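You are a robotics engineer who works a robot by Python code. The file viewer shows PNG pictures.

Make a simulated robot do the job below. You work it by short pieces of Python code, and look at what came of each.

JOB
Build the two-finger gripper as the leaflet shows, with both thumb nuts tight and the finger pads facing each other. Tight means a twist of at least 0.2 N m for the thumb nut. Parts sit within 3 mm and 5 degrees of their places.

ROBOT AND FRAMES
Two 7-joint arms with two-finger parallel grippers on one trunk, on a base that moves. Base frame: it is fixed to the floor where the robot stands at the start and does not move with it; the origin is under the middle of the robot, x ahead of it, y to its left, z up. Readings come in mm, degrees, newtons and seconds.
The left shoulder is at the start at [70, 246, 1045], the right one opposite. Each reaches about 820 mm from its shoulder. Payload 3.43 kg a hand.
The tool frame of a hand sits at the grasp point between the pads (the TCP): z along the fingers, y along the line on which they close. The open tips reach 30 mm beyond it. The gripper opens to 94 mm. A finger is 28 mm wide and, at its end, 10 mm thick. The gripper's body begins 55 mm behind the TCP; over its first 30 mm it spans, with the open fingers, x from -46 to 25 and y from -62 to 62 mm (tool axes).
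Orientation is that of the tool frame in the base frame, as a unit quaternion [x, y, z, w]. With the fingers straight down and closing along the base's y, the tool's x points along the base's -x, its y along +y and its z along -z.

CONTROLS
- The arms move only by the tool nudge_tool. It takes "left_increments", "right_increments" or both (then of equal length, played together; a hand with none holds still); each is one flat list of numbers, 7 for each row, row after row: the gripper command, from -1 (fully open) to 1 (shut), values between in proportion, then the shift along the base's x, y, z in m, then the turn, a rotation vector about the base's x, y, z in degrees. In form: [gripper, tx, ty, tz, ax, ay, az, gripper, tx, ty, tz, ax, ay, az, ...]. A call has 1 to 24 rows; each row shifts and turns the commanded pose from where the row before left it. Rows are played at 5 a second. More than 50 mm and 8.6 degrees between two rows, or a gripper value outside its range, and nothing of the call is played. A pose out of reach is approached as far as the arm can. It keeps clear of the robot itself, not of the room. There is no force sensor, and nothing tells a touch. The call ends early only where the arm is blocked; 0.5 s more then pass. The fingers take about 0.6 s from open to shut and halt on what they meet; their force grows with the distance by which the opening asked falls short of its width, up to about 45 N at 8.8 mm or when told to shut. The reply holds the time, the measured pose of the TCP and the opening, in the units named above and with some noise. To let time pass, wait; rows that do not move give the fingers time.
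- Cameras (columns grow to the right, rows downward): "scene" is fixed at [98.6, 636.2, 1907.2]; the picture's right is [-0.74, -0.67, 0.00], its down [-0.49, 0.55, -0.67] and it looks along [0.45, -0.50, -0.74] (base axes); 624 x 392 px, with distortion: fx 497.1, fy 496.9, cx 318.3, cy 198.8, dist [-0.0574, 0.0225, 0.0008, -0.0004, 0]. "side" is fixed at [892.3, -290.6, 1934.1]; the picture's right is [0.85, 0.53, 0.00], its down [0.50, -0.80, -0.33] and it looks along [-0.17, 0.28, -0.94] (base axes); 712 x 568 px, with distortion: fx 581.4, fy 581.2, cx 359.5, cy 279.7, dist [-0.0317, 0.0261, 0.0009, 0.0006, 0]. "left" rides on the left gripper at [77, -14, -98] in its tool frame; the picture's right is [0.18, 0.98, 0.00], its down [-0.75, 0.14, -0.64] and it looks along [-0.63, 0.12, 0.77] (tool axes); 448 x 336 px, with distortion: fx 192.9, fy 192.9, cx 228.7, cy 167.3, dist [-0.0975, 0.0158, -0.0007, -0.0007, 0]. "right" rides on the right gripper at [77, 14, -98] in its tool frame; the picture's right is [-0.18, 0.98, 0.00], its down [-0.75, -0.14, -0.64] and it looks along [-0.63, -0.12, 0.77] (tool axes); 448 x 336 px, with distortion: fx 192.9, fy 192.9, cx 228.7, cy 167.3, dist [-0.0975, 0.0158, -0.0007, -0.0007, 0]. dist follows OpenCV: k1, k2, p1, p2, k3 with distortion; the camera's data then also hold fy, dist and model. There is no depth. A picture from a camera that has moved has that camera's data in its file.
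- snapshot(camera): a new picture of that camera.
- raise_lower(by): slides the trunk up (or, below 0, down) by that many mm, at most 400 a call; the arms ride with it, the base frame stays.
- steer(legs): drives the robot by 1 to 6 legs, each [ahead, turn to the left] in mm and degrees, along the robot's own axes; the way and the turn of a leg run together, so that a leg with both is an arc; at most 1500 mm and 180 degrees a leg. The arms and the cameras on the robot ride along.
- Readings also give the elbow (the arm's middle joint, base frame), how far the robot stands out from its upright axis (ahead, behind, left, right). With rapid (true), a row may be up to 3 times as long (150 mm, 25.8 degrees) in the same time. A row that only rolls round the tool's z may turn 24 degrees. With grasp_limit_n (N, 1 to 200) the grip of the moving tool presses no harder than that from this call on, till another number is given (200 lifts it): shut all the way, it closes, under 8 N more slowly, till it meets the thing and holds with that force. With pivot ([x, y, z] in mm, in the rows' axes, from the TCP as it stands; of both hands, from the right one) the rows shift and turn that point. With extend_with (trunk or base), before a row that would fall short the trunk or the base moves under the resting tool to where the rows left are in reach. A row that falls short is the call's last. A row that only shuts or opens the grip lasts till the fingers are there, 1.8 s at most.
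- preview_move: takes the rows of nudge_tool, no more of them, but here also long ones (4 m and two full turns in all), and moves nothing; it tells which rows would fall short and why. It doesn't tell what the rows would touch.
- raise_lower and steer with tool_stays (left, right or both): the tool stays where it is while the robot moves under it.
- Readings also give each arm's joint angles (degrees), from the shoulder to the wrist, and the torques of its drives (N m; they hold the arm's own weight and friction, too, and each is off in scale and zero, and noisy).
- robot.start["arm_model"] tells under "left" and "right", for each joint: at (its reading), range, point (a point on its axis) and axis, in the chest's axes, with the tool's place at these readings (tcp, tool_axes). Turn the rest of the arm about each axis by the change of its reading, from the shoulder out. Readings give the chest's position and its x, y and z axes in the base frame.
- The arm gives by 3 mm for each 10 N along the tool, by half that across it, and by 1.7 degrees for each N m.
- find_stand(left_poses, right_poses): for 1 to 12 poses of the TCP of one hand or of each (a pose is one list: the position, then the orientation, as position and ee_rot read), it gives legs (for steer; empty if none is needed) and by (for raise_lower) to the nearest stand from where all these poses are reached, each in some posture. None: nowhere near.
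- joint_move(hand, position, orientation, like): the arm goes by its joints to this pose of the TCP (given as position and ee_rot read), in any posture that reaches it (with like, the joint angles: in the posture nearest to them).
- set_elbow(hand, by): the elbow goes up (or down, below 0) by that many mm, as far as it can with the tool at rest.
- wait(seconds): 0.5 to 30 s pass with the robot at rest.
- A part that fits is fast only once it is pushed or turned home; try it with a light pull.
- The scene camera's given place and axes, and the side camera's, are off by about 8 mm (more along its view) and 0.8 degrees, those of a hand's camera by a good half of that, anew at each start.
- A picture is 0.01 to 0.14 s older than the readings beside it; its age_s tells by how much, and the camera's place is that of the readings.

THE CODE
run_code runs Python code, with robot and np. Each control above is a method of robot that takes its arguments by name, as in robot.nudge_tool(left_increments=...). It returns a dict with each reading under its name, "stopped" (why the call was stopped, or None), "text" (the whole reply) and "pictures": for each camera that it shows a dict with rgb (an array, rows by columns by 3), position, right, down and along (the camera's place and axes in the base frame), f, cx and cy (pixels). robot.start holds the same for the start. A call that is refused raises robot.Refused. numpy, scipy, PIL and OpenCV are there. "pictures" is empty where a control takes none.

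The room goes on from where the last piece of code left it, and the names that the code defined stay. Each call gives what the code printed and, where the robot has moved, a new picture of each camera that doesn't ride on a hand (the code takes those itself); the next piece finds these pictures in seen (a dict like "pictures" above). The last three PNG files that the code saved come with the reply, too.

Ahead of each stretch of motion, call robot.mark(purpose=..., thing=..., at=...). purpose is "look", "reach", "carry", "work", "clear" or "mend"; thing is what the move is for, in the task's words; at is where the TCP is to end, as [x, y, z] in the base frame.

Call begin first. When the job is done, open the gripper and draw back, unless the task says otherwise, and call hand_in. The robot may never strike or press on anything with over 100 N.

Request:
begin()

```text
The code runs in /workdir/runs/start0.
clock: 0.0
left_position: [371.7, 204.3, 1088.0]
left_ee_rot: [0.0, 1.0, 0.0, 0.0]
left_finger_gap: 94.0
left_joint angles: [152.3, 54.2, 62.7, 116.0, 88.8, 122.7, -166.1]
left_joint torques: [9.7, -4.98, 8.43, -4.43, -0.02, 0.07, 0.09]
left_elbow: [171.0, 466.1, 1208.8]
right_position: [352.3, -67.1, 1176.5]
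right_ee_rot: [0.0, 1.0, 0.0, 0.0]
right_finger_gap: 94.2
right_joint angles: [169.6, 19.6, 53.0, 95.8, 17.8, -114.5, 89.5]
right_joint torques: [8.09, 1.82, 3.06, -6.6, 0.01, -0.01, 0.14]
right_elbow: [139.2, -322.5, 1320.0]
trunk travel left (down, up): [-625.0, 215.0]
robot x, y, heading: [0.5, -1.3, -0.2]
stands out: [427.0, 272.0, 541.0, 395.0]
chest position: [0.3, -0.1, 1046.1]
chest axes: [[1.0, 0.0, -0.0001], [0.0, 1.0, -0.0001], [0.0001, 0.0001, 1.0]]
at 0 s; pictures: scene, side
```

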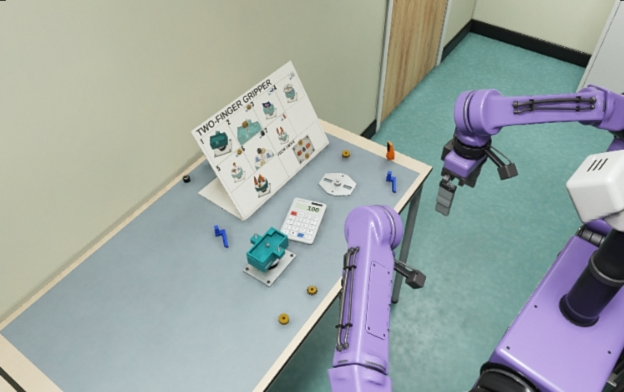

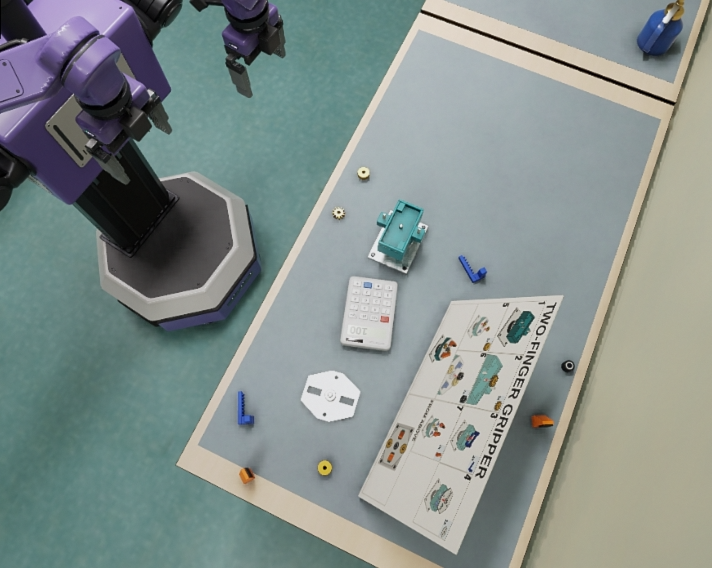

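```python
from PIL import Image
import cv2, json
print(robot.start.keys())
print(robot.start['text'])
for k,v in robot.start['pictures'].items():
    print(k,{a:(b if a!='rgb' else b.shape) for a,b in v.items()})
print(robot.start['arm_model'])
def crop(im,box,s,name):
    I=Image.fromarray(im).crop(box); I=I.resize((int(I.width*s),int(I.height*s)),Image.LANCZOS); I.save(name); return I
sc=robot.start['pictures']['scene']['rgb']; sd=robot.start['pictures']['side']['rgb']
crop(sc,(180,50,340,230),6,'a.png')
I=Image.fromarray(sd).crop((340,280,590,568)).resize((1250,1440),Image.LANCZOS).rotate(110,expand=True,resample=Image.BICUBIC); I.save('b.png')
```

```text
dict_keys(['stopped', 'text', 'clock', 'left_position', 'left_ee_rot', 'left_finger_gap', 'left_joint angles', 'left_joint torques', 'left_elbow', 'right_position', 'right_ee_rot', 'right_finger_gap', 'right_joint angles', 'right_joint torques', 'right_elbow', 'trunk travel left (down, up)', 'robot x, y, heading', 'stands out', 'chest position', 'chest axes', 'pictures', 'arm_model'])
clock: 0.0
left_position: [371.7, 204.3, 1088.0]
left_ee_rot: [0.0, 1.0, 0.0, 0.0]
left_finger_gap: 94.0
left_joint angles: [152.3, 54.2, 62.7, 116.0, 88.8, 122.7, -166.1]
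left_joint torques: [9.7, -4.98, 8.43, -4.43, -0.02, 0.07, 0.09]
left_elbow: [171.0, 466.1, 1208.8]
right_position: [352.3, -67.1, 1176.5]
right_ee_rot: [0.0, 1.0, 0.0, 0.0]
right_finger_gap: 94.2
right_joint angles: [169.6, 19.6, 53.0, 95.8, 17.8, -114.5, 89.5]
right_joint torques: [8.09, 1.82, 3.06, -6.6, 0.01, -0.01, 0.14]
right_elbow: [139.2, -322.5, 1320.0]
trunk travel left (down, up): [-625.0, 215.0]
robot x, y, heading: [0.5, -1.3, -0.2]
stands out: [427.0, 272.0, 541.0, 395.0]
chest position: [0.3, -0.1, 1046.1]
chest axes: [[1.0, 0.0, -0.0001], [0.0, 1.0, -0.0001], [0.0001, 0.0001, 1.0]]
scene {'position': array([  98.6,  636.2, 1907.2]), 'right': array([-0.7449, -0.6672,  0.    ]), 'down': array([-0.4946,  0.5522, -0.6711]), 'along': array([ 0.4477, -0.4999, -0.7414]), 'f': 497.1, 'cx': 318.3, 'cy': 198.8, 'fy': 496.9, 'dist': array([-0.0574,  0.0225,  0.0008, -0.0004,  0.    ]), 'model': 'radial', 'age_s': 0.04, 'rgb': (392, 624, 3)}
right {'position': array([ 275.6,  -51.1, 1273.9]), 'right': array([0.1846, 0.9828, 0.0011]), 'down': array([ 0.7526, -0.1421,  0.6429]), 'along': array([ 0.6321, -0.1179, -0.7659]), 'f': 192.9, 'cx': 228.7, 'cy': 167.3, 'fy': 192.9, 'dist': array([-0.0975,  0.0158, -0.0007, -0.0007,  0.    ]), 'model': 'radial', 'age_s': 0.024, 'rgb': (336, 448, 3)}
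left {'position': array([ 293.4,  191.9, 1186.8]), 'right': array([-0.1838,  0.983 , -0.    ]), 'down': array([0.7539, 0.1409, 0.6417]), 'along': array([ 0.6308,  0.118 , -0.767 ]), 'f': 192.9, 'cx': 228.7, 'cy': 167.3, 'fy': 192.9, 'dist': array([-0.0975,  0.0158, -0.0007, -0.0007,  0.    ]), 'model': 'radial', 'age_s': 0.03, 'rgb': (336, 448, 3)}
side {'position': array([ 892.3, -290.6, 1934.1]), 'right': array([0.8462, 0.5328, 0.    ]), 'down': array([ 0.5034, -0.7995, -0.3276]), 'along': array([-0.1746,  0.2773, -0.9448]), 'f': 581.4, 'cx': 359.5, 'cy': 279.7, 'fy': 581.2, 'dist': array([-0.0317,  0.0261,  0.0009,  0.0006,  0.    ]), 'model': 'radial', 'age_s': 0.024, 'rgb': (568, 712, 3)}
{'left': {'at': [152.26, 54.18, 62.72, 115.95, 88.79, 122.7, -166.1], 'range': [[-66.0, 170.0], [-23.0, 147.0], [-147.0, 147.0], [2.0, 144.0], [-164.0, 164.0], [-164.0, 164.0], [-172.0, 172.0]], 'point': [[69.9, 177.0, 0.1], [69.9, 246.2, 0.1], [93.6, 316.6, 45.1], [170.7, 465.5, 162.7], [246.2, 392.4, 198.6], [370.6, 205.3, 233.9], [370.6, 205.3, 178.9]], 'axis': [[0.0, -1.0, -0.0001], [-0.8851, 0.0, 0.4653], [-0.2723, -0.8108, -0.5181], [0.6137, 0.2683, -0.7425], [-0.5472, 0.8226, -0.155], [0.2079, 0.8406, 0.5002], [-0.0001, 0.0, 1.0]], 'slides': [False, False, False, False, False, False, False], 'tcp': [370.6, 205.3, 43.9], 'tool_axes': [[-1.0, -0.0001, -0.0001], [-0.0001, 1.0, 0.0], [0.0001, 0.0, -1.0]]}, 'right': {'at': [169.6, 19.58, 53.04, 95.76, 17.81, -114.51, 89.52], 'range': [[-66.0, 170.0], [-23.0, 147.0], [-147.0, 147.0], [2.0, 144.0], [-164.0, 164.0], [-164.0, 164.0], [-172.0, 172.0]], 'point': [[69.9, -177.2, 0.1], [69.9, -246.4, 0.1], [84.7, -275.5, 80.5], [138.1, -321.1, 273.0], [211.3, -245.0, 307.3], [352.2, -67.0, 321.2], [352.2, -66.9, 266.2]], 'axis': [[0.0, -1.0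, -0.0001], [0.9836, 0.0, -0.1804], [0.17, -0.3352, 0.9267], [-0.7496, 0.5664, 0.3424], [0.6194, 0.7827, 0.0612], [0.866, -0.0072, -0.5], [0.0002, 0.0003, -1.0]], 'slides': [False, False, False, False, False, False, False], 'tcp': [352.2, -66.9, 131.2], 'tool_axes': [[-1.0, 0.0, -0.0002], [0.0, 1.0, 0.0003], [0.0002, 0.0003, -1.0]]}}
at 0 s; pictures: a.png, b.png
```

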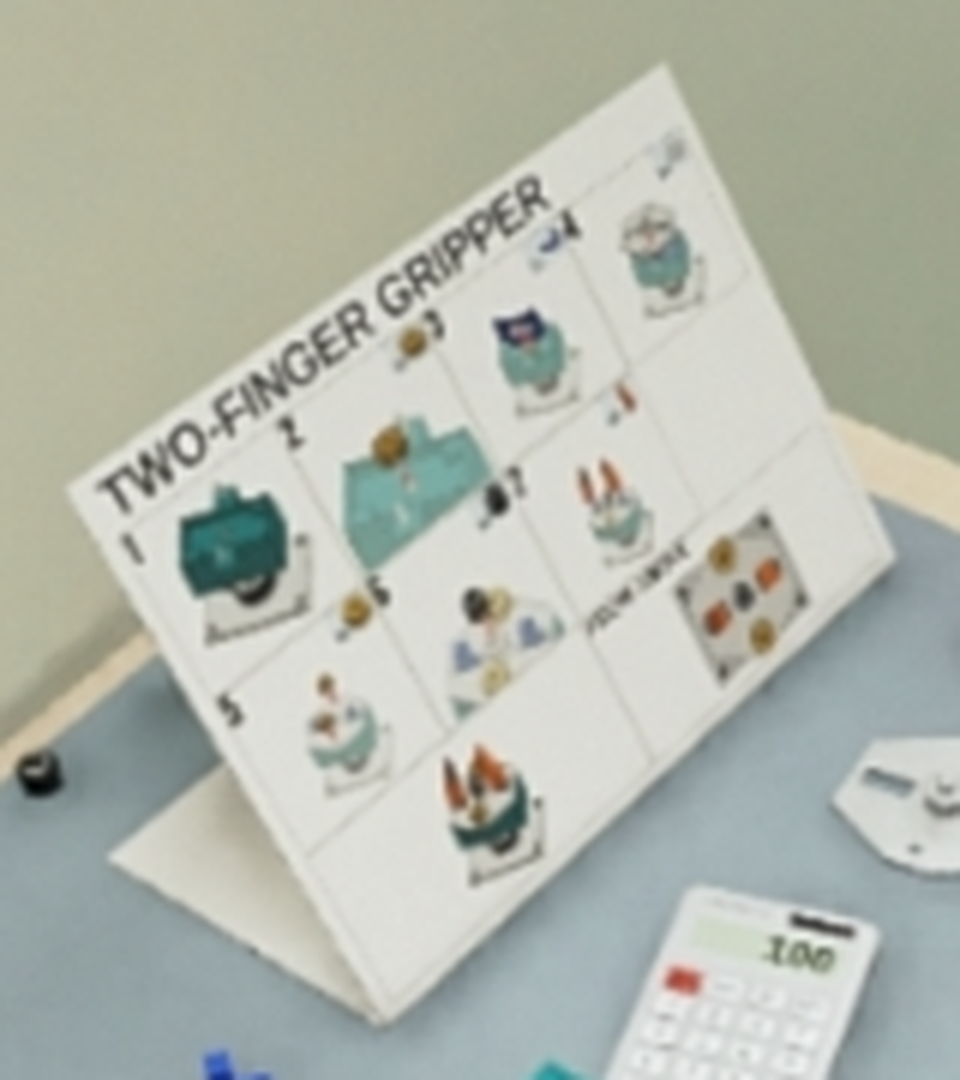

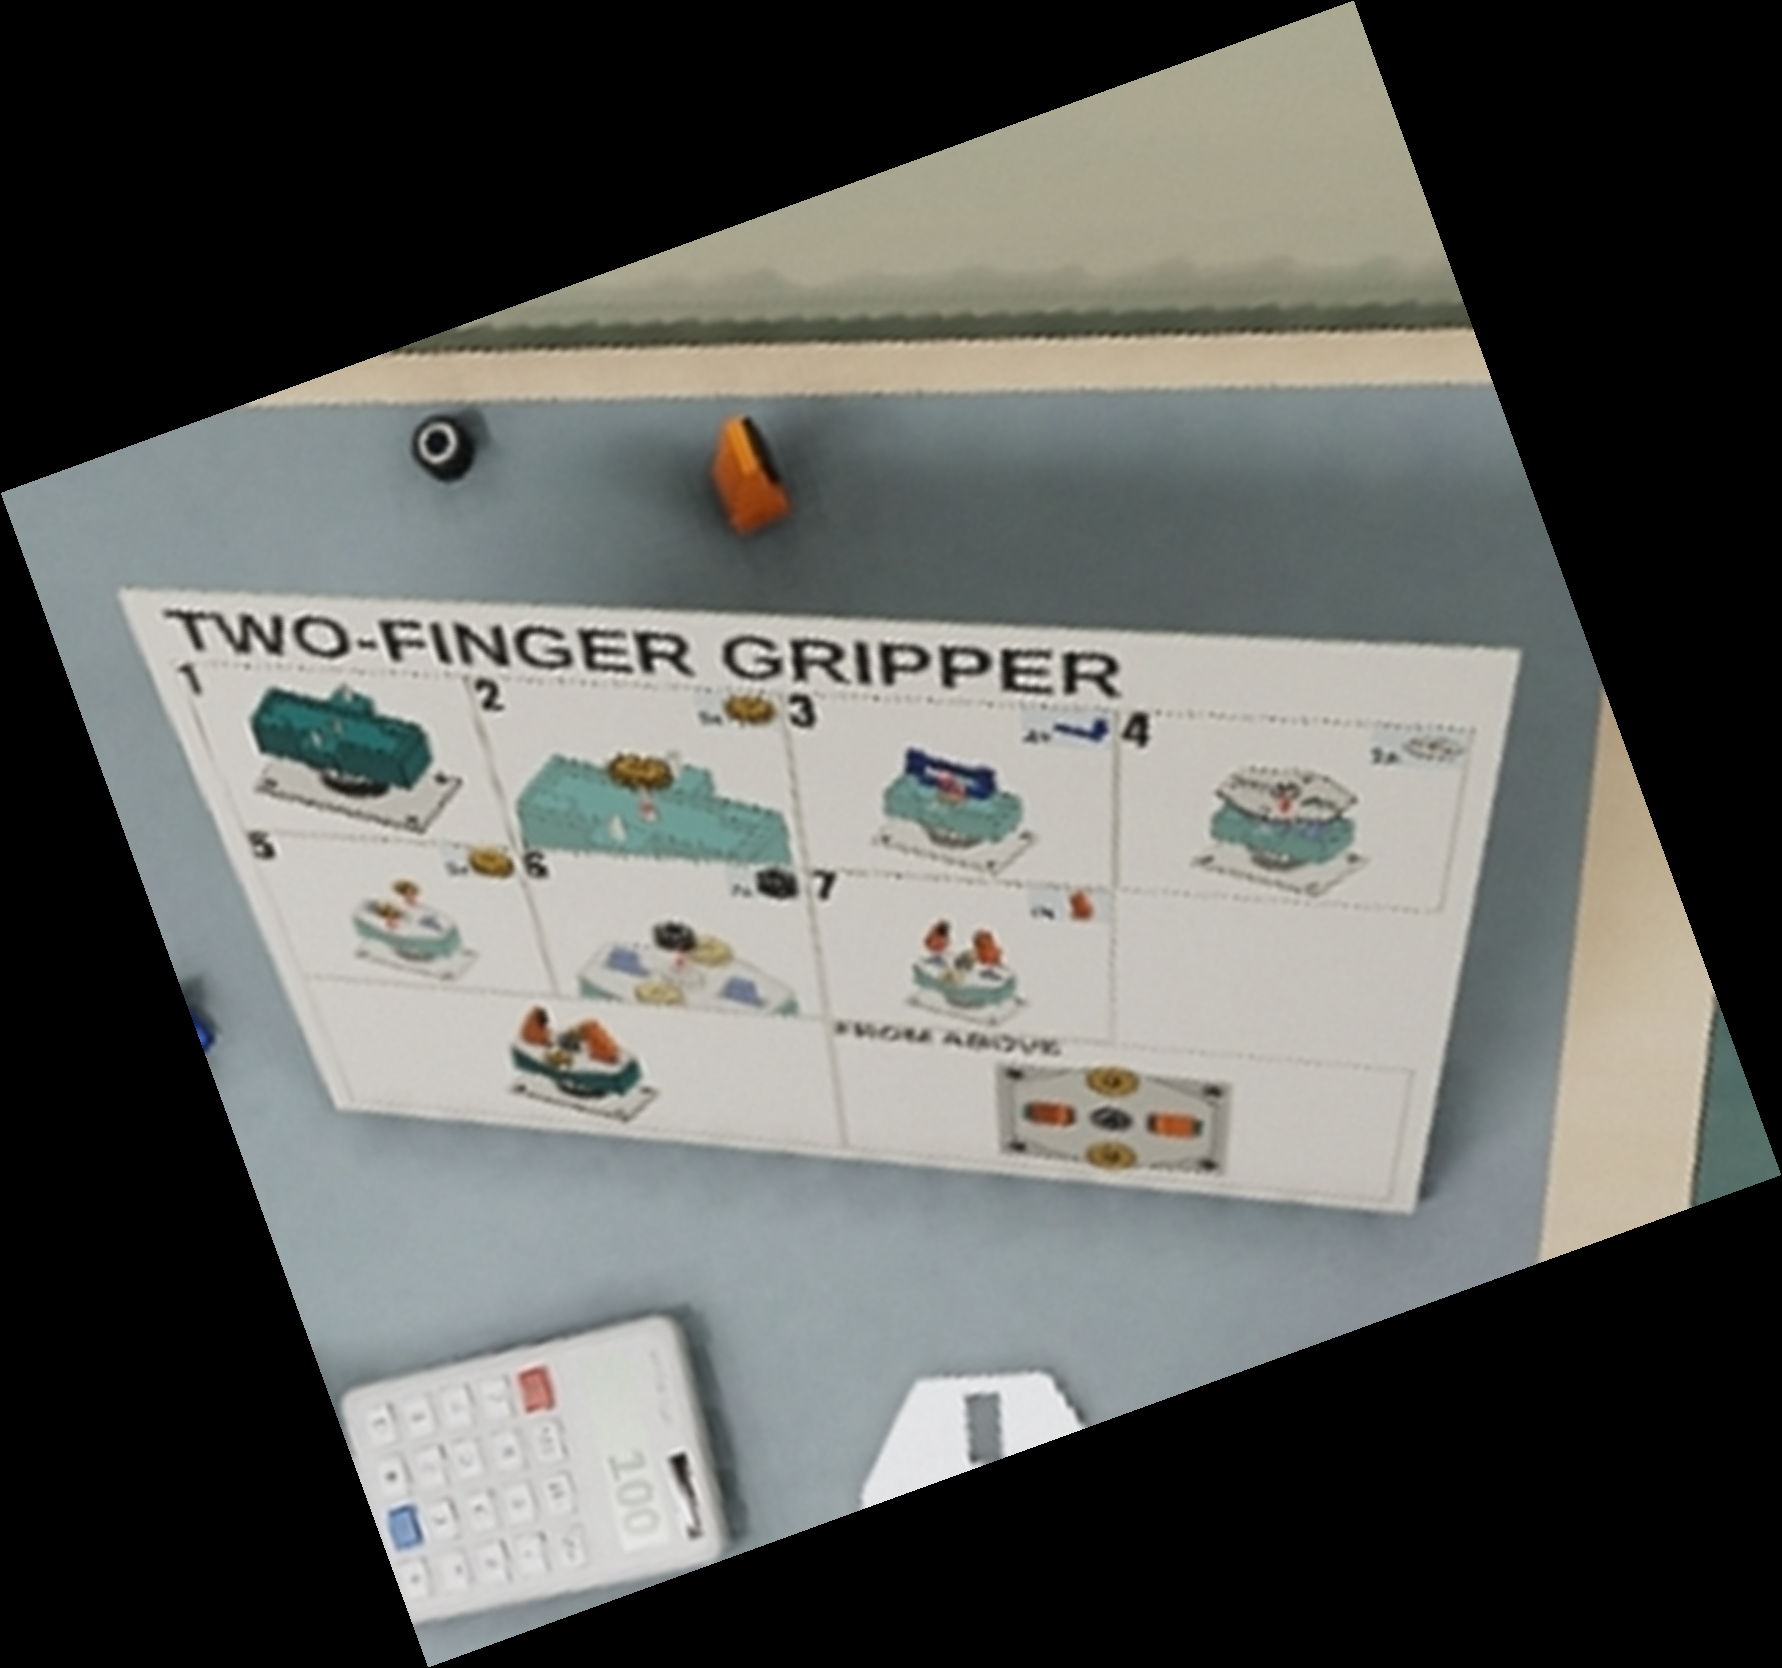

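```python
def snap(c):
    r=robot.snapshot(camera=c); return r['pictures'][c]
def avg(c,n=8):
    ps=[snap(c) for i in range(n)]
    p=dict(ps[0]); p['rgb']=np.clip(np.mean([q['rgb'].astype(float) for q in ps],0)+.5,0,255).astype(np.uint8)
    return p
S0=avg('scene',8); D0=avg('side',8)
L0=snap('left'); R0=snap('right')
Image.fromarray(np.hstack([L0['rgb'],R0['rgb']])).resize((1792,672),Image.LANCZOS).save('a.png')
crop(D0['rgb'],(310,150,510,300),7,'b.png')
crop(S0['rgb'],(200,200,340,340),8,'c.png')
print(robot.snapshot(camera='side')['clock'])
```

```text
Traceback (most recent call last):
  File "code2", line 13, in <module>
    print(robot.snapshot(camera='side')['clock'])
          ~~~~~~~~~~~~~~~~~~~~~~~~~~~~~^^^^^^^^^
KeyError: 'clock'
at 0 s; pictures: a.png, b.png, c.png
```

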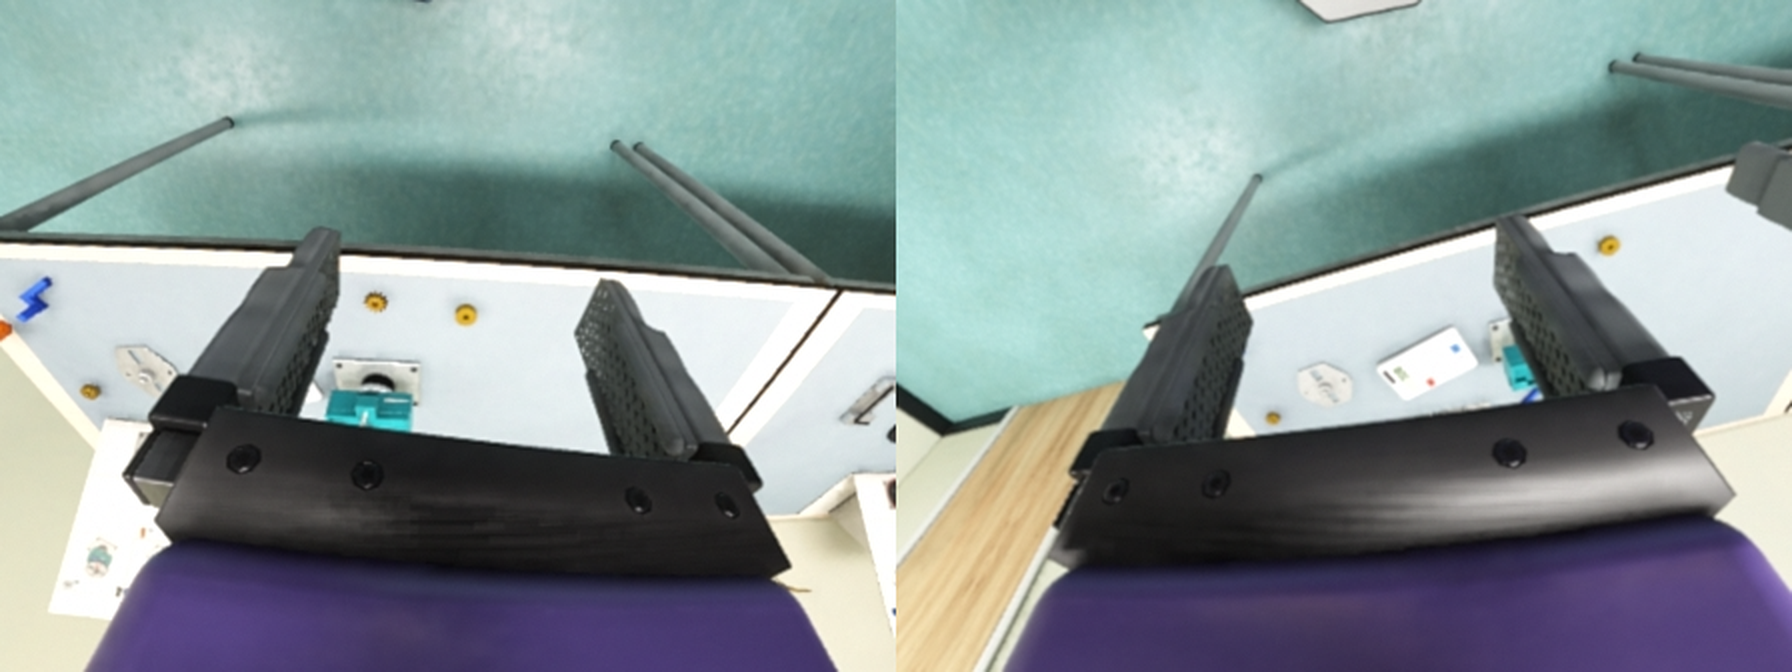

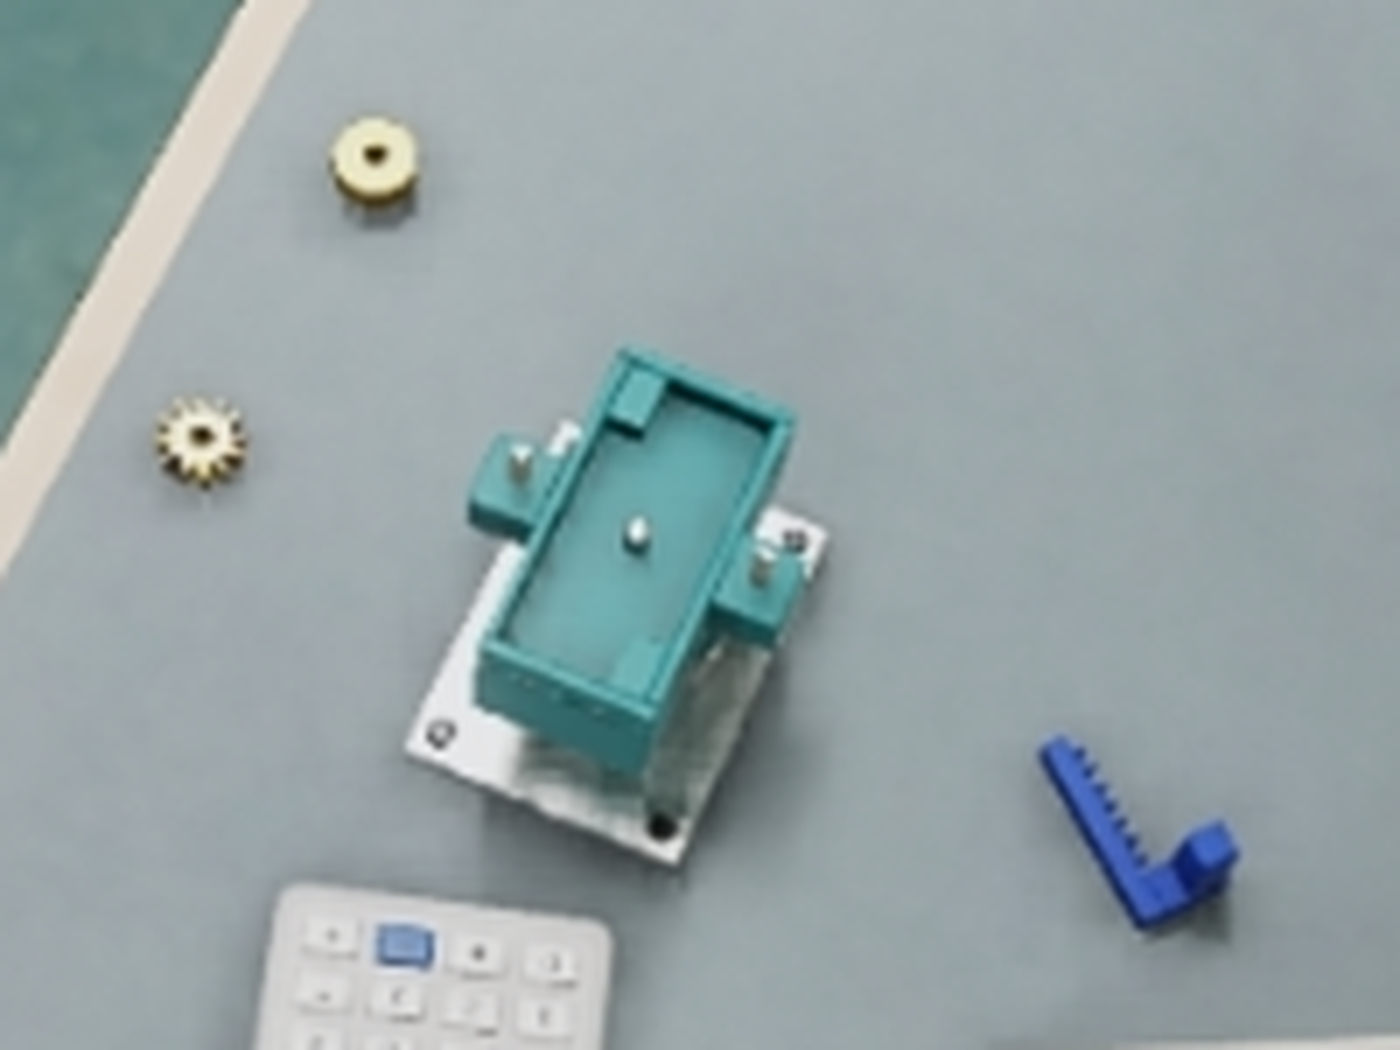

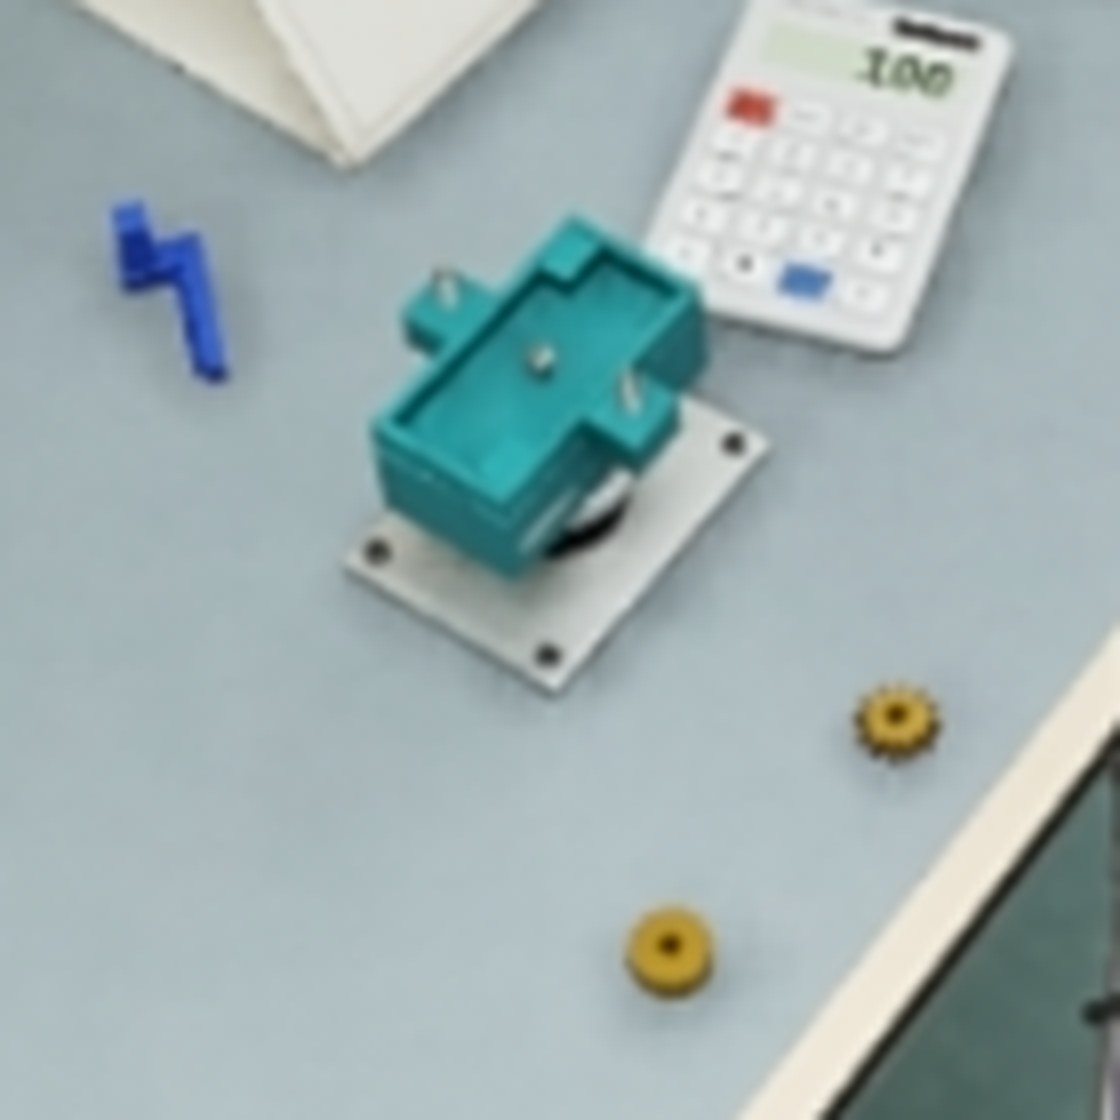

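```python
from scipy.spatial.transform import Rotation as Rot
from scipy.optimize import least_squares
def Kof(p): return np.array([[p['f'],0,p['cx']],[0,p.get('fy',p['f']),p['cy']],[0,0,1.]])
def Rof(p):
    M=np.array([p['right'],p['down'],p['along']]); U,_,V=np.linalg.svd(M); return U@V
def ray(p,uv):
    x=cv2.undistortPointsIter(np.array([[uv]],float),Kof(p),np.array(p['dist']),None,None,(3,50,1e-9))[0,0]
    d=Rof(p).T@np.array([x[0],x[1],1.]); return d/np.linalg.norm(d)
def onz(p,uv,z):
    d=ray(p,uv); o=np.array(p['position']); return o+d*(z-o[2])/d[2]
def proj(p,X):
    X=np.atleast_2d(np.array(X,float)); c=(X-p['position'])@Rof(p).T
    return cv2.projectPoints(c,np.zeros(3),np.zeros(3),Kof(p),np.array(p['dist']))[0][:,0]
def tri(obs):
    A=np.zeros((3,3));b=np.zeros(3)
    for p,uv in obs:
        d=ray(p,uv);M=np.eye(3)-np.outer(d,d);A+=M;b+=M@p['position']
    X=np.linalg.solve(A,b)
    return X,[np.round(proj(p,X)[0]-uv,1) for p,uv in obs]
def cu(box0,s,xy): return (box0[0]+(xy[0]+.5)/s-.5, box0[1]+(xy[1]+.5)/s-.5)
np.set_printoptions(precision=2,suppress=True,linewidth=160)
d=lambda xy:cu((310,150),7,xy); s=lambda xy:cu((200,200),8,xy)
pairs={'nutA':((375,155),(670,945)),'pinion':((201,436),(896,714)),'pin':((637,527),(538,352)),'studN':((520,452),(624,378)),'studF':((765,555),(442,274)),
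'boltNR':((440,733),(733,443)),'boltFL':((795,541),(377,551)),'rackpost':((1213,845),(128,213)),'hFL':((795,415),(371,427)),'hNL':((626,345),(505,508)),'hNR':((478,648),(697,281)),'hFR':((657,715),(577,212))}
for k,(a,b) in pairs.items(): print(k,*tri([(D0,d(a)),(S0,s(b))]))
crop(D0['rgb'],(215,355,375,500),8,'a.png')
crop(S0['rgb'],(305,125,425,215),10,'b.png')
crop(D0['rgb'],(510,345,600,445),10,'c.png')
```

```text
nutA [559.71 250.51 818.8 ] [array([-0.5,  0.1]), array([-0.4, -0. ])]
pinion [565.24 142.38 814.83] [array([-0.5,  0.1]), array([-0.4, -0. ])]
pin [706.96 154.22 892.22] [array([-0.2,  0. ]), array([-0.2, -0. ])]
studN [670.54 150.3  907.14] [array([-0.1,  0. ]), array([-0.1, -0. ])]
studF [743.68 159.72 906.38] [array([-0.2,  0. ]), array([-0.2, -0. ])]
boltNR [677.85  99.54 813.2 ] [array([-0.2,  0. ]), array([-0.1, -0. ])]
boltFL [735.38 209.44 812.79] [array([-0.3,  0.1]), array([-0.2, -0. ])]
rackpost [888.83 180.69 836.77] [array([ 0., -0.]), array([0., 0.])]
hFL [726.5  208.92 889.87] [array([-0.3,  0.1]), array([-0.2, -0. ])]
hNL [673.88 202.21 889.07] [array([-0.6,  0.1]), array([-0.5, -0.1])]
hNR [688.87  99.53 892.17] [array([ 0., -0.]), array([0., 0.])]
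hFR [739.6  106.95 892.95] [array([-1.1,  0.2]), array([-0.8, -0.1])]
at 0 s; pictures: a.png, b.png, c.png
```

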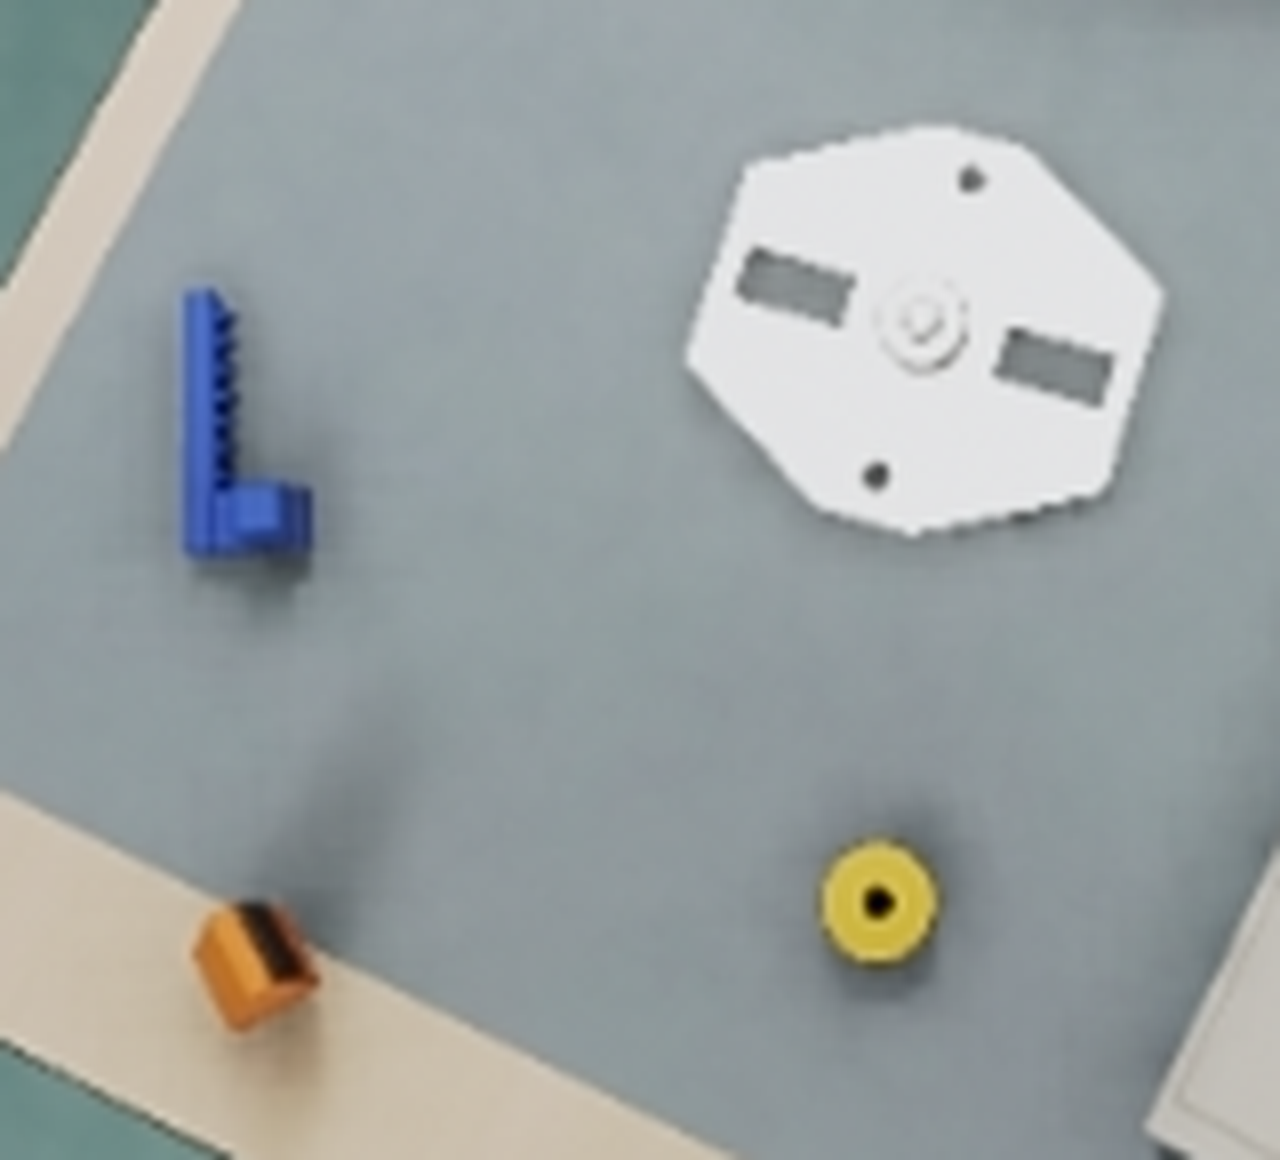

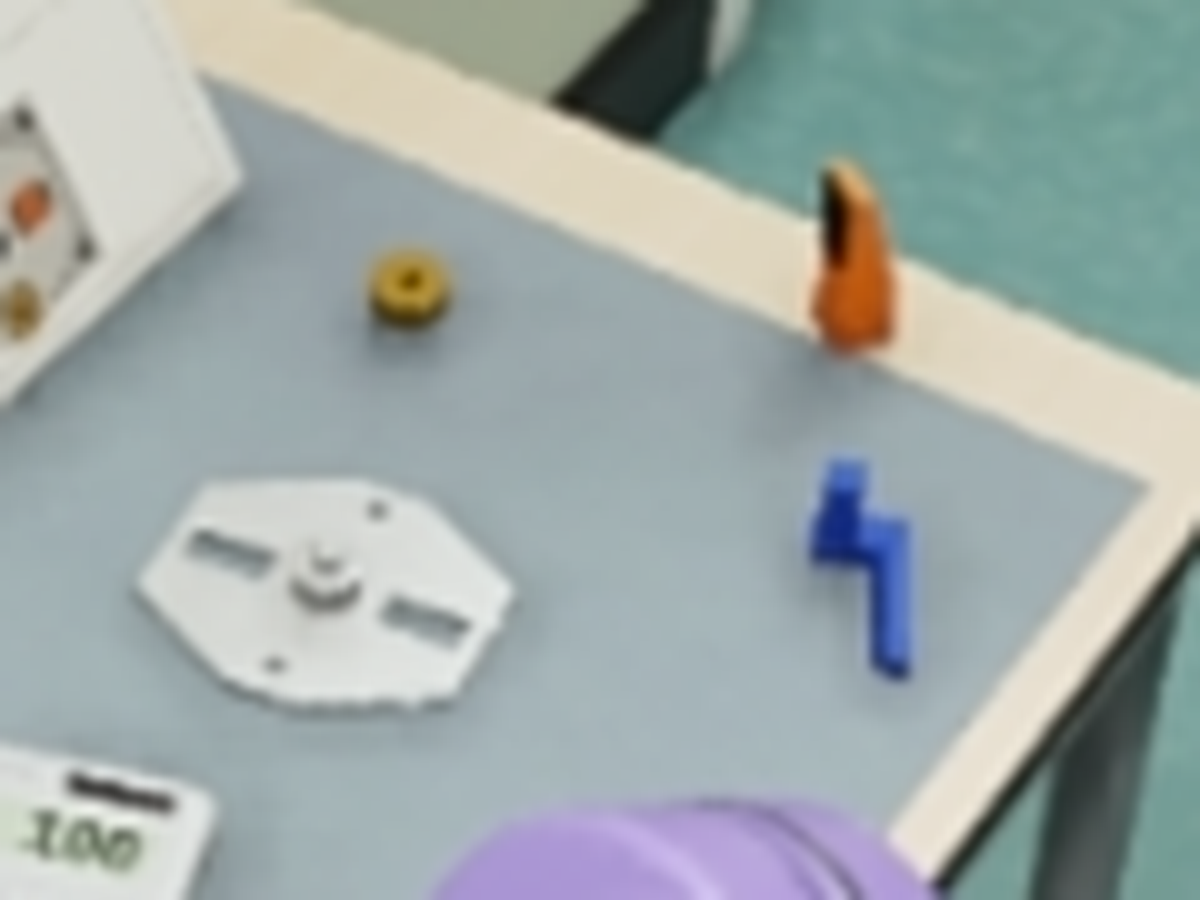

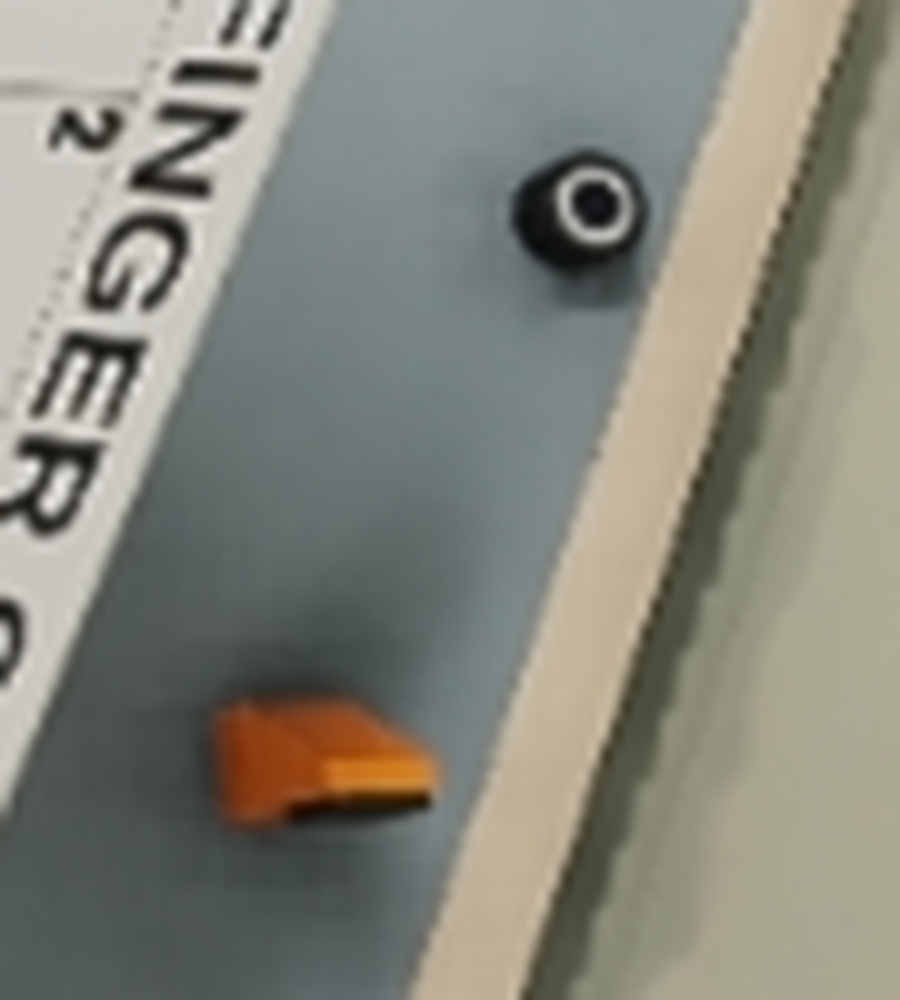

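```python
d=lambda xy:cu((215,355),8,xy); s=lambda xy:cu((305,125),10,xy)
pairs={'nutB':((878,901),(409,281)),'coverpin':((922,318),(325,548)),'covH1':((971,179),(273,664)),'covH2':((876,474),(377,511)),'rack2post':((257,508),(848,473)),'fingertop':((245,945),(842,172)),
'covc1':((1163,292),(138,585)),'covc2':((687,358),(515,590)),'covc3':((748,167),(456,692)),'covc4':((1108,488),(205,486))}
for k,(a,b) in pairs.items(): print(k,*tri([(D0,d(a)),(S0,s(b))]))
print('knob',*tri([(D0,cu((510,345),10,(594,204))),(S0,cu((180,50),6,(39,765)))]))
s6=lambda xy:cu((180,50),6,xy)
LF={}
for k,a,b in [('TL',(563.5,295),s6((66,487))),('TR',(457,554.5),s6((665,62))),('BL',(451,300.5),s6((383,1024))),('BR',(359,496),s6((897,555)))]:
    LF[k],e=tri([(D0,a),(S0,b)]); print(k,LF[k],e)
ZT=803
print('stand corner',onz(S0,s6((108,858)),ZT))
print('table corner',tri([(D0,(176.5,464.5)),(S0,(433,167.5))]))
for uv in [(176.5,464.5),(420,12),(675,104),(521,567),(395,567)]: print(uv,onz(D0,uv,ZT))
print('finger2 base',onz(D0,cu((510,345),10,(260,765)),ZT+5), 'top', onz(D0,cu((510,345),10,(380,780)),ZT+50))
def rectify(p,O,ex,ey,w,h,res):
    xs=(np.arange(int(w/res))+.5)*res; ys=(np.arange(int(h/res))+.5)*res
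    X=O[None,None]+xs[None,:,None]*ex+ys[:,None,None]*ey
    c=(X-p['position'])@Rof(p).T
    x=c[...,0]/c[...,2];y=c[...,1]/c[...,2];k1,k2,p1,p2,k3=p['dist'];r2=x*x+y*y
    f=1+k1*r2+k2*r2*r2+k3*r2**3
    xd=x*f+2*p1*x*y+p2*(r2+2*x*x); yd=y*f+p1*(r2+2*y*y)+2*p2*x*y
    u=(xd*p['f']+p['cx']).astype(np.float32);v=(yd*p['fy']+p['cy']).astype(np.float32)
    return cv2.remap(p['rgb'],u,v,cv2.INTER_LANCZOS4)
ex=LF['TR']-LF['TL'];w=np.linalg.norm(ex);ex/=w;ey=LF['BL']-LF['TL'];h=np.linalg.norm(ey);ey/=h;print(w,h)
Image.fromarray(rectify(D0,LF['TL'],ex,ey,w,h,.25)).save('a.png')
Image.fromarray(rectify(S0,LF['TL'],ex,ey,w,h,.3)).save('b.png')
```

```text
nutB [ 824.88 -305.34  819.09] [array([-0.2,  0. ]), array([-0.1,  0. ])]
coverpin [ 762.09 -189.62  826.77] [array([-0.2,  0. ]), array([-0.1,  0. ])]
covH1 [ 751.93 -153.97  810.77] [array([-0.2,  0. ]), array([-0.1, -0. ])]
covH2 [ 770.75 -224.91  810.45] [array([-0.3,  0. ]), array([-0.2,  0. ])]
rack2post [ 656.77 -309.86  839.69] [array([-0.8,  0.1]), array([-0.5,  0. ])]
fingertop [ 717.68 -385.32  876.46] [array([-0.1,  0. ]), array([-0.,  0.])]
covc1 [ 805.38 -152.21  809.52] [array([-0.3,  0. ]), array([-0.2, -0. ])]
covc2 [ 717.38 -226.5   810.78] [array([-0.5,  0.1]), array([-0.3,  0. ])]
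covc3 [ 703.98 -180.99  811.11] [array([-0.7,  0.1]), array([-0.5,  0. ])]
covc4 [ 818.8  -198.34  809.2 ] [array([-0.4,  0.1]), array([-0.3, -0. ])]
knob [1123.3   105.89  815.99] [array([-0.1,  0. ]), array([-0.1, -0. ])]
TL [1016.34  113.15 1066.28] [array([-0.1,  0. ]), array([-0.1, -0. ])]
TR [1054.64 -301.38 1067.33] [array([-0.8,  0.1]), array([-0.3, -0. ])]
BL [865.45 100.89 809.62] [array([ 0.4, -0.1]), array([0.3, 0. ])]
BR [ 904.21 -314.45  811.78] [array([-0.9,  0.1]), array([-0.5, -0. ])]
stand corner [1055.9   117.42  803.  ]
table corner (array([ 585.6 , -451.23,  801.56]), [array([-1.9,  0.2]), array([-1.1,  0.2])])
(176.5, 464.5) [ 588.78 -448.78  803.  ]
(420, 12) [436.4  713.56 803.  ]
(675, 104) [1072.57  797.53  803.  ]
(521, 567) [1210.99 -261.38  803.  ]
(395, 567) [1022.31 -379.72  803.  ]
finger2 base [1117.85  -22.34  808.  ] top [1128.62  -23.83  853.  ]
416.2971571181366 297.9845583197592
at 0 s; pictures: a.png, b.png
```

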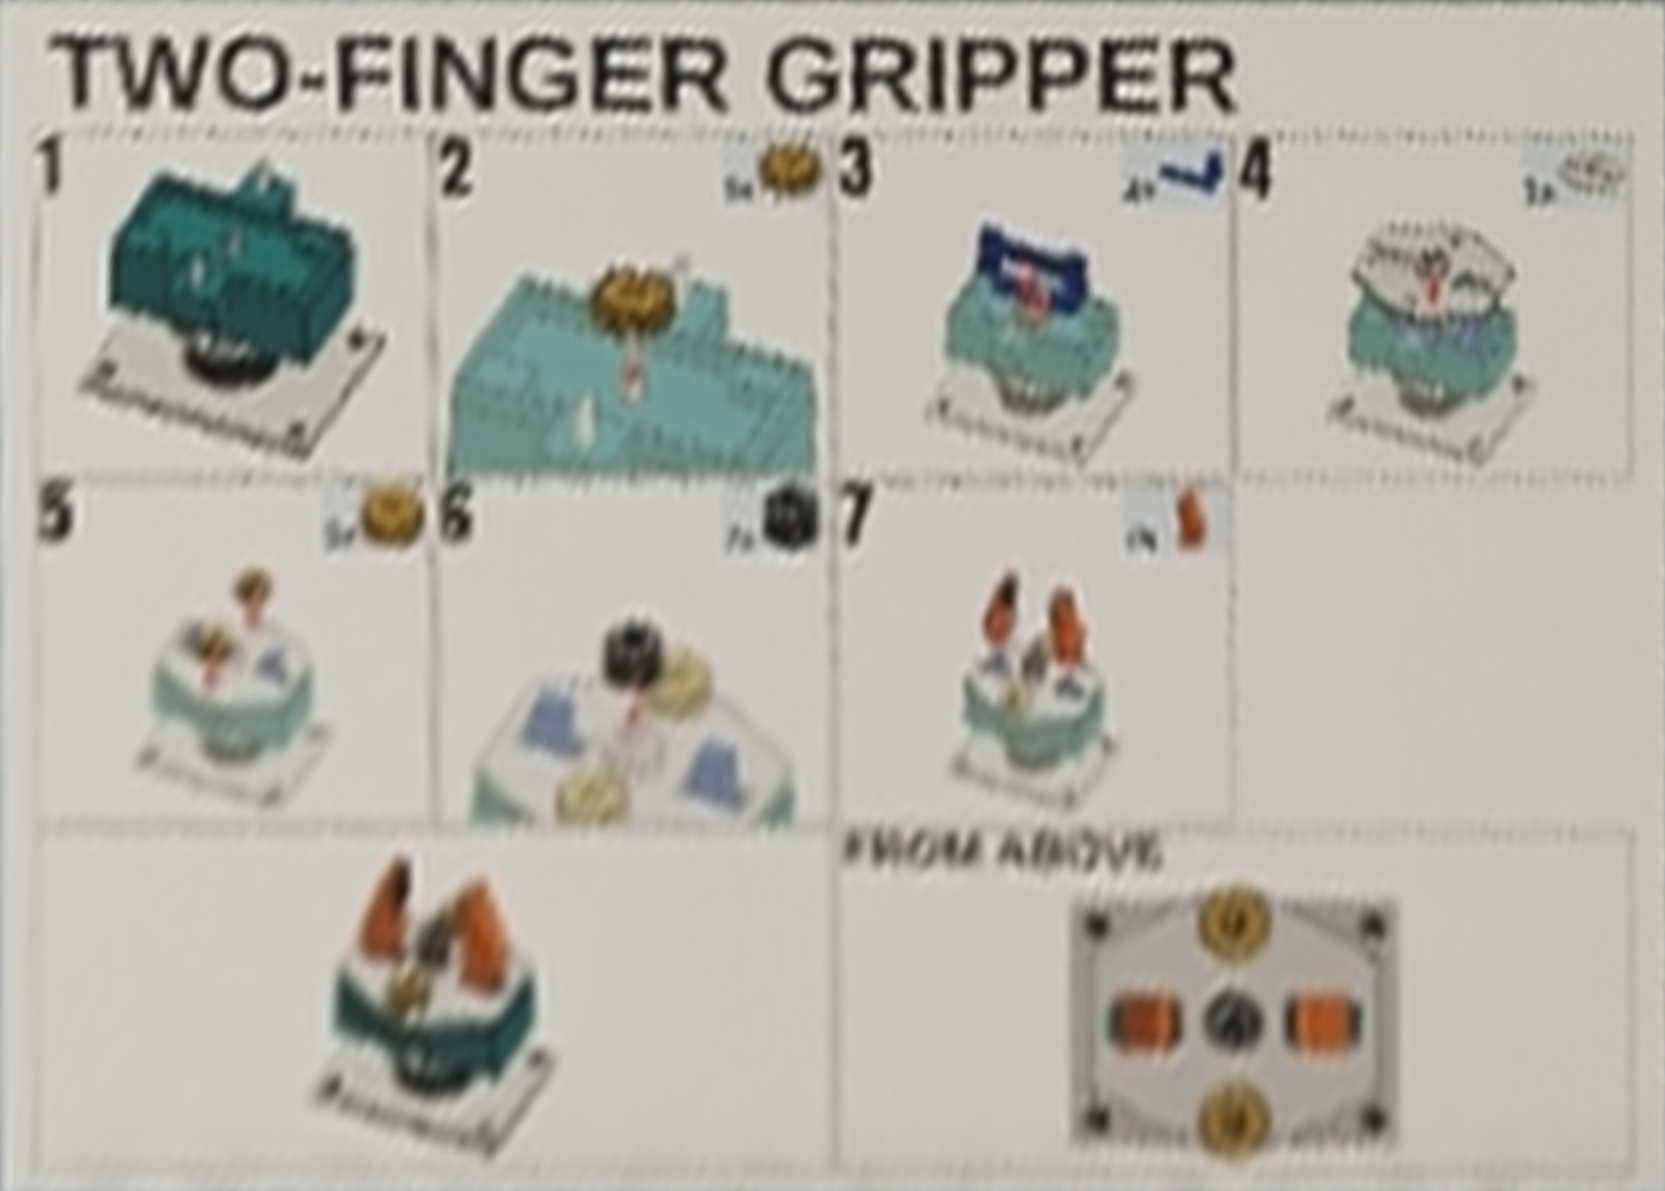

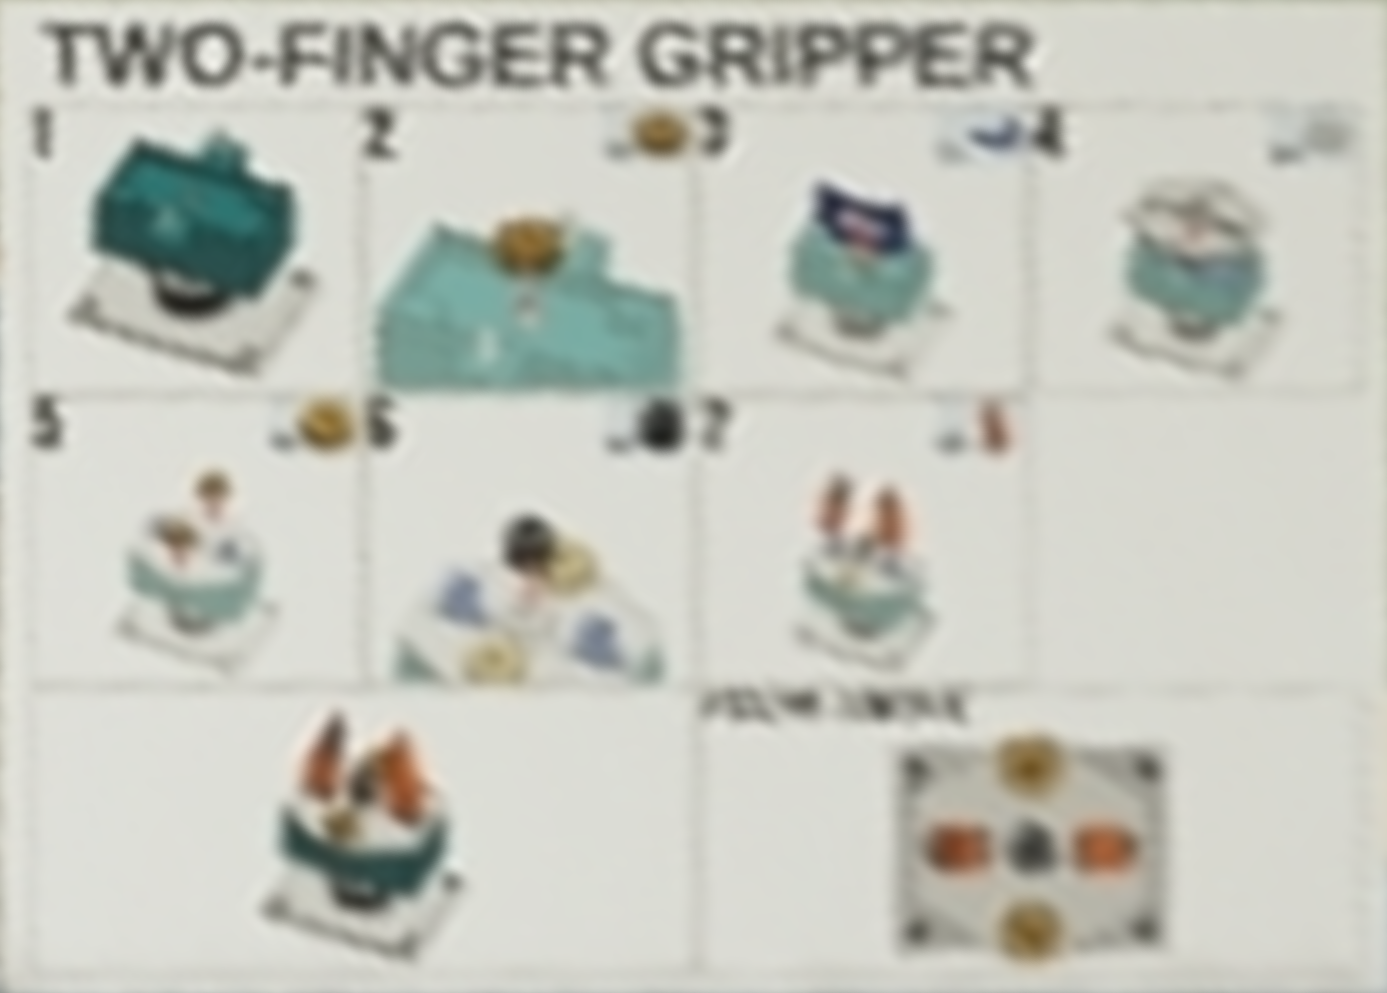

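```python
r=robot.snapshot(camera='left'); print(r.keys(), r['text'])
for i in range(6):
    p=snap('left'); print(p['position'],p['right'],p['along'],p['age_s'])
def Rdown(yaw): return Rot.from_euler('z',yaw,degrees=True)*Rot.from_quat([0,1,0,0])
def pose(p,yaw): return list(map(float,p))+list(map(float,Rdown(yaw).as_quat()))
print(robot.find_stand(left_poses=[pose((565,142,835),0),pose((707,154,920),7),pose((888,180,850),30),pose((560,250,840),0)],right_poses=[pose((707,154,930),7),pose((657,-310,850),0),pose((762,-190,840),0),pose((825,-305,840),0),pose((718,-385,860),0)]))
print(robot.find_stand(left_poses=[pose((1123,106,840),0)]))
print(robot.find_stand(left_poses=[pose((1120,-22,860),0)]))
crop(D0['rgb'],(0,0,330,340),4,'a.png')
crop(S0['rgb'],(320,70,624,392),4,'b.png')
Image.fromarray(np.vstack([avg('left',6)['rgb'],avg('right',6)['rgb']])).resize((448*3,672*3),Image.LANCZOS).save('c.png')
```

```text
dict_keys(['stopped', 'text', 'taken', 'pictures']) taken
[ 293.4  191.9 1186.8] [-0.18  0.98 -0.  ] [ 0.63  0.12 -0.77] 0.03
[ 293.4  191.9 1186.8] [-0.18  0.98 -0.  ] [ 0.63  0.12 -0.77] 0.03
[ 293.4  191.9 1186.8] [-0.18  0.98 -0.  ] [ 0.63  0.12 -0.77] 0.03
[ 293.4  191.9 1186.8] [-0.18  0.98 -0.  ] [ 0.63  0.12 -0.77] 0.03
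[ 293.4  191.9 1186.8] [-0.18  0.98 -0.  ] [ 0.63  0.12 -0.77] 0.03
[ 293.4  191.9 1186.8] [-0.18  0.98 -0.  ] [ 0.63  0.12 -0.77] 0.03
{'stopped': None, 'text': 'legs: [[0.0, 11.3], [382.4, 0.0], [0.0, -11.3]]\nby: 200.0', 'legs': [[0.0, 11.3], [382.4, 0.0], [0.0, -11.3]], 'by': 200.0, 'pictures': {}}
{'stopped': None, 'text': 'legs: [[0.0, -8.1], [530.3, 0.0], [0.0, -6.9]]\nby: 0.0', 'legs': [[0.0, -8.1], [530.3, 0.0], [0.0, -6.9]], 'by': 0.0, 'pictures': {}}
{'stopped': None, 'text': 'legs: [[0.0, -8.1], [530.3, 0.0], [0.0, -6.9]]\nby: 0.0', 'legs': [[0.0, -8.1], [530.3, 0.0], [0.0, -6.9]], 'by': 0.0, 'pictures': {}}
at 0 s; pictures: scene, side, a.png, b.png
```

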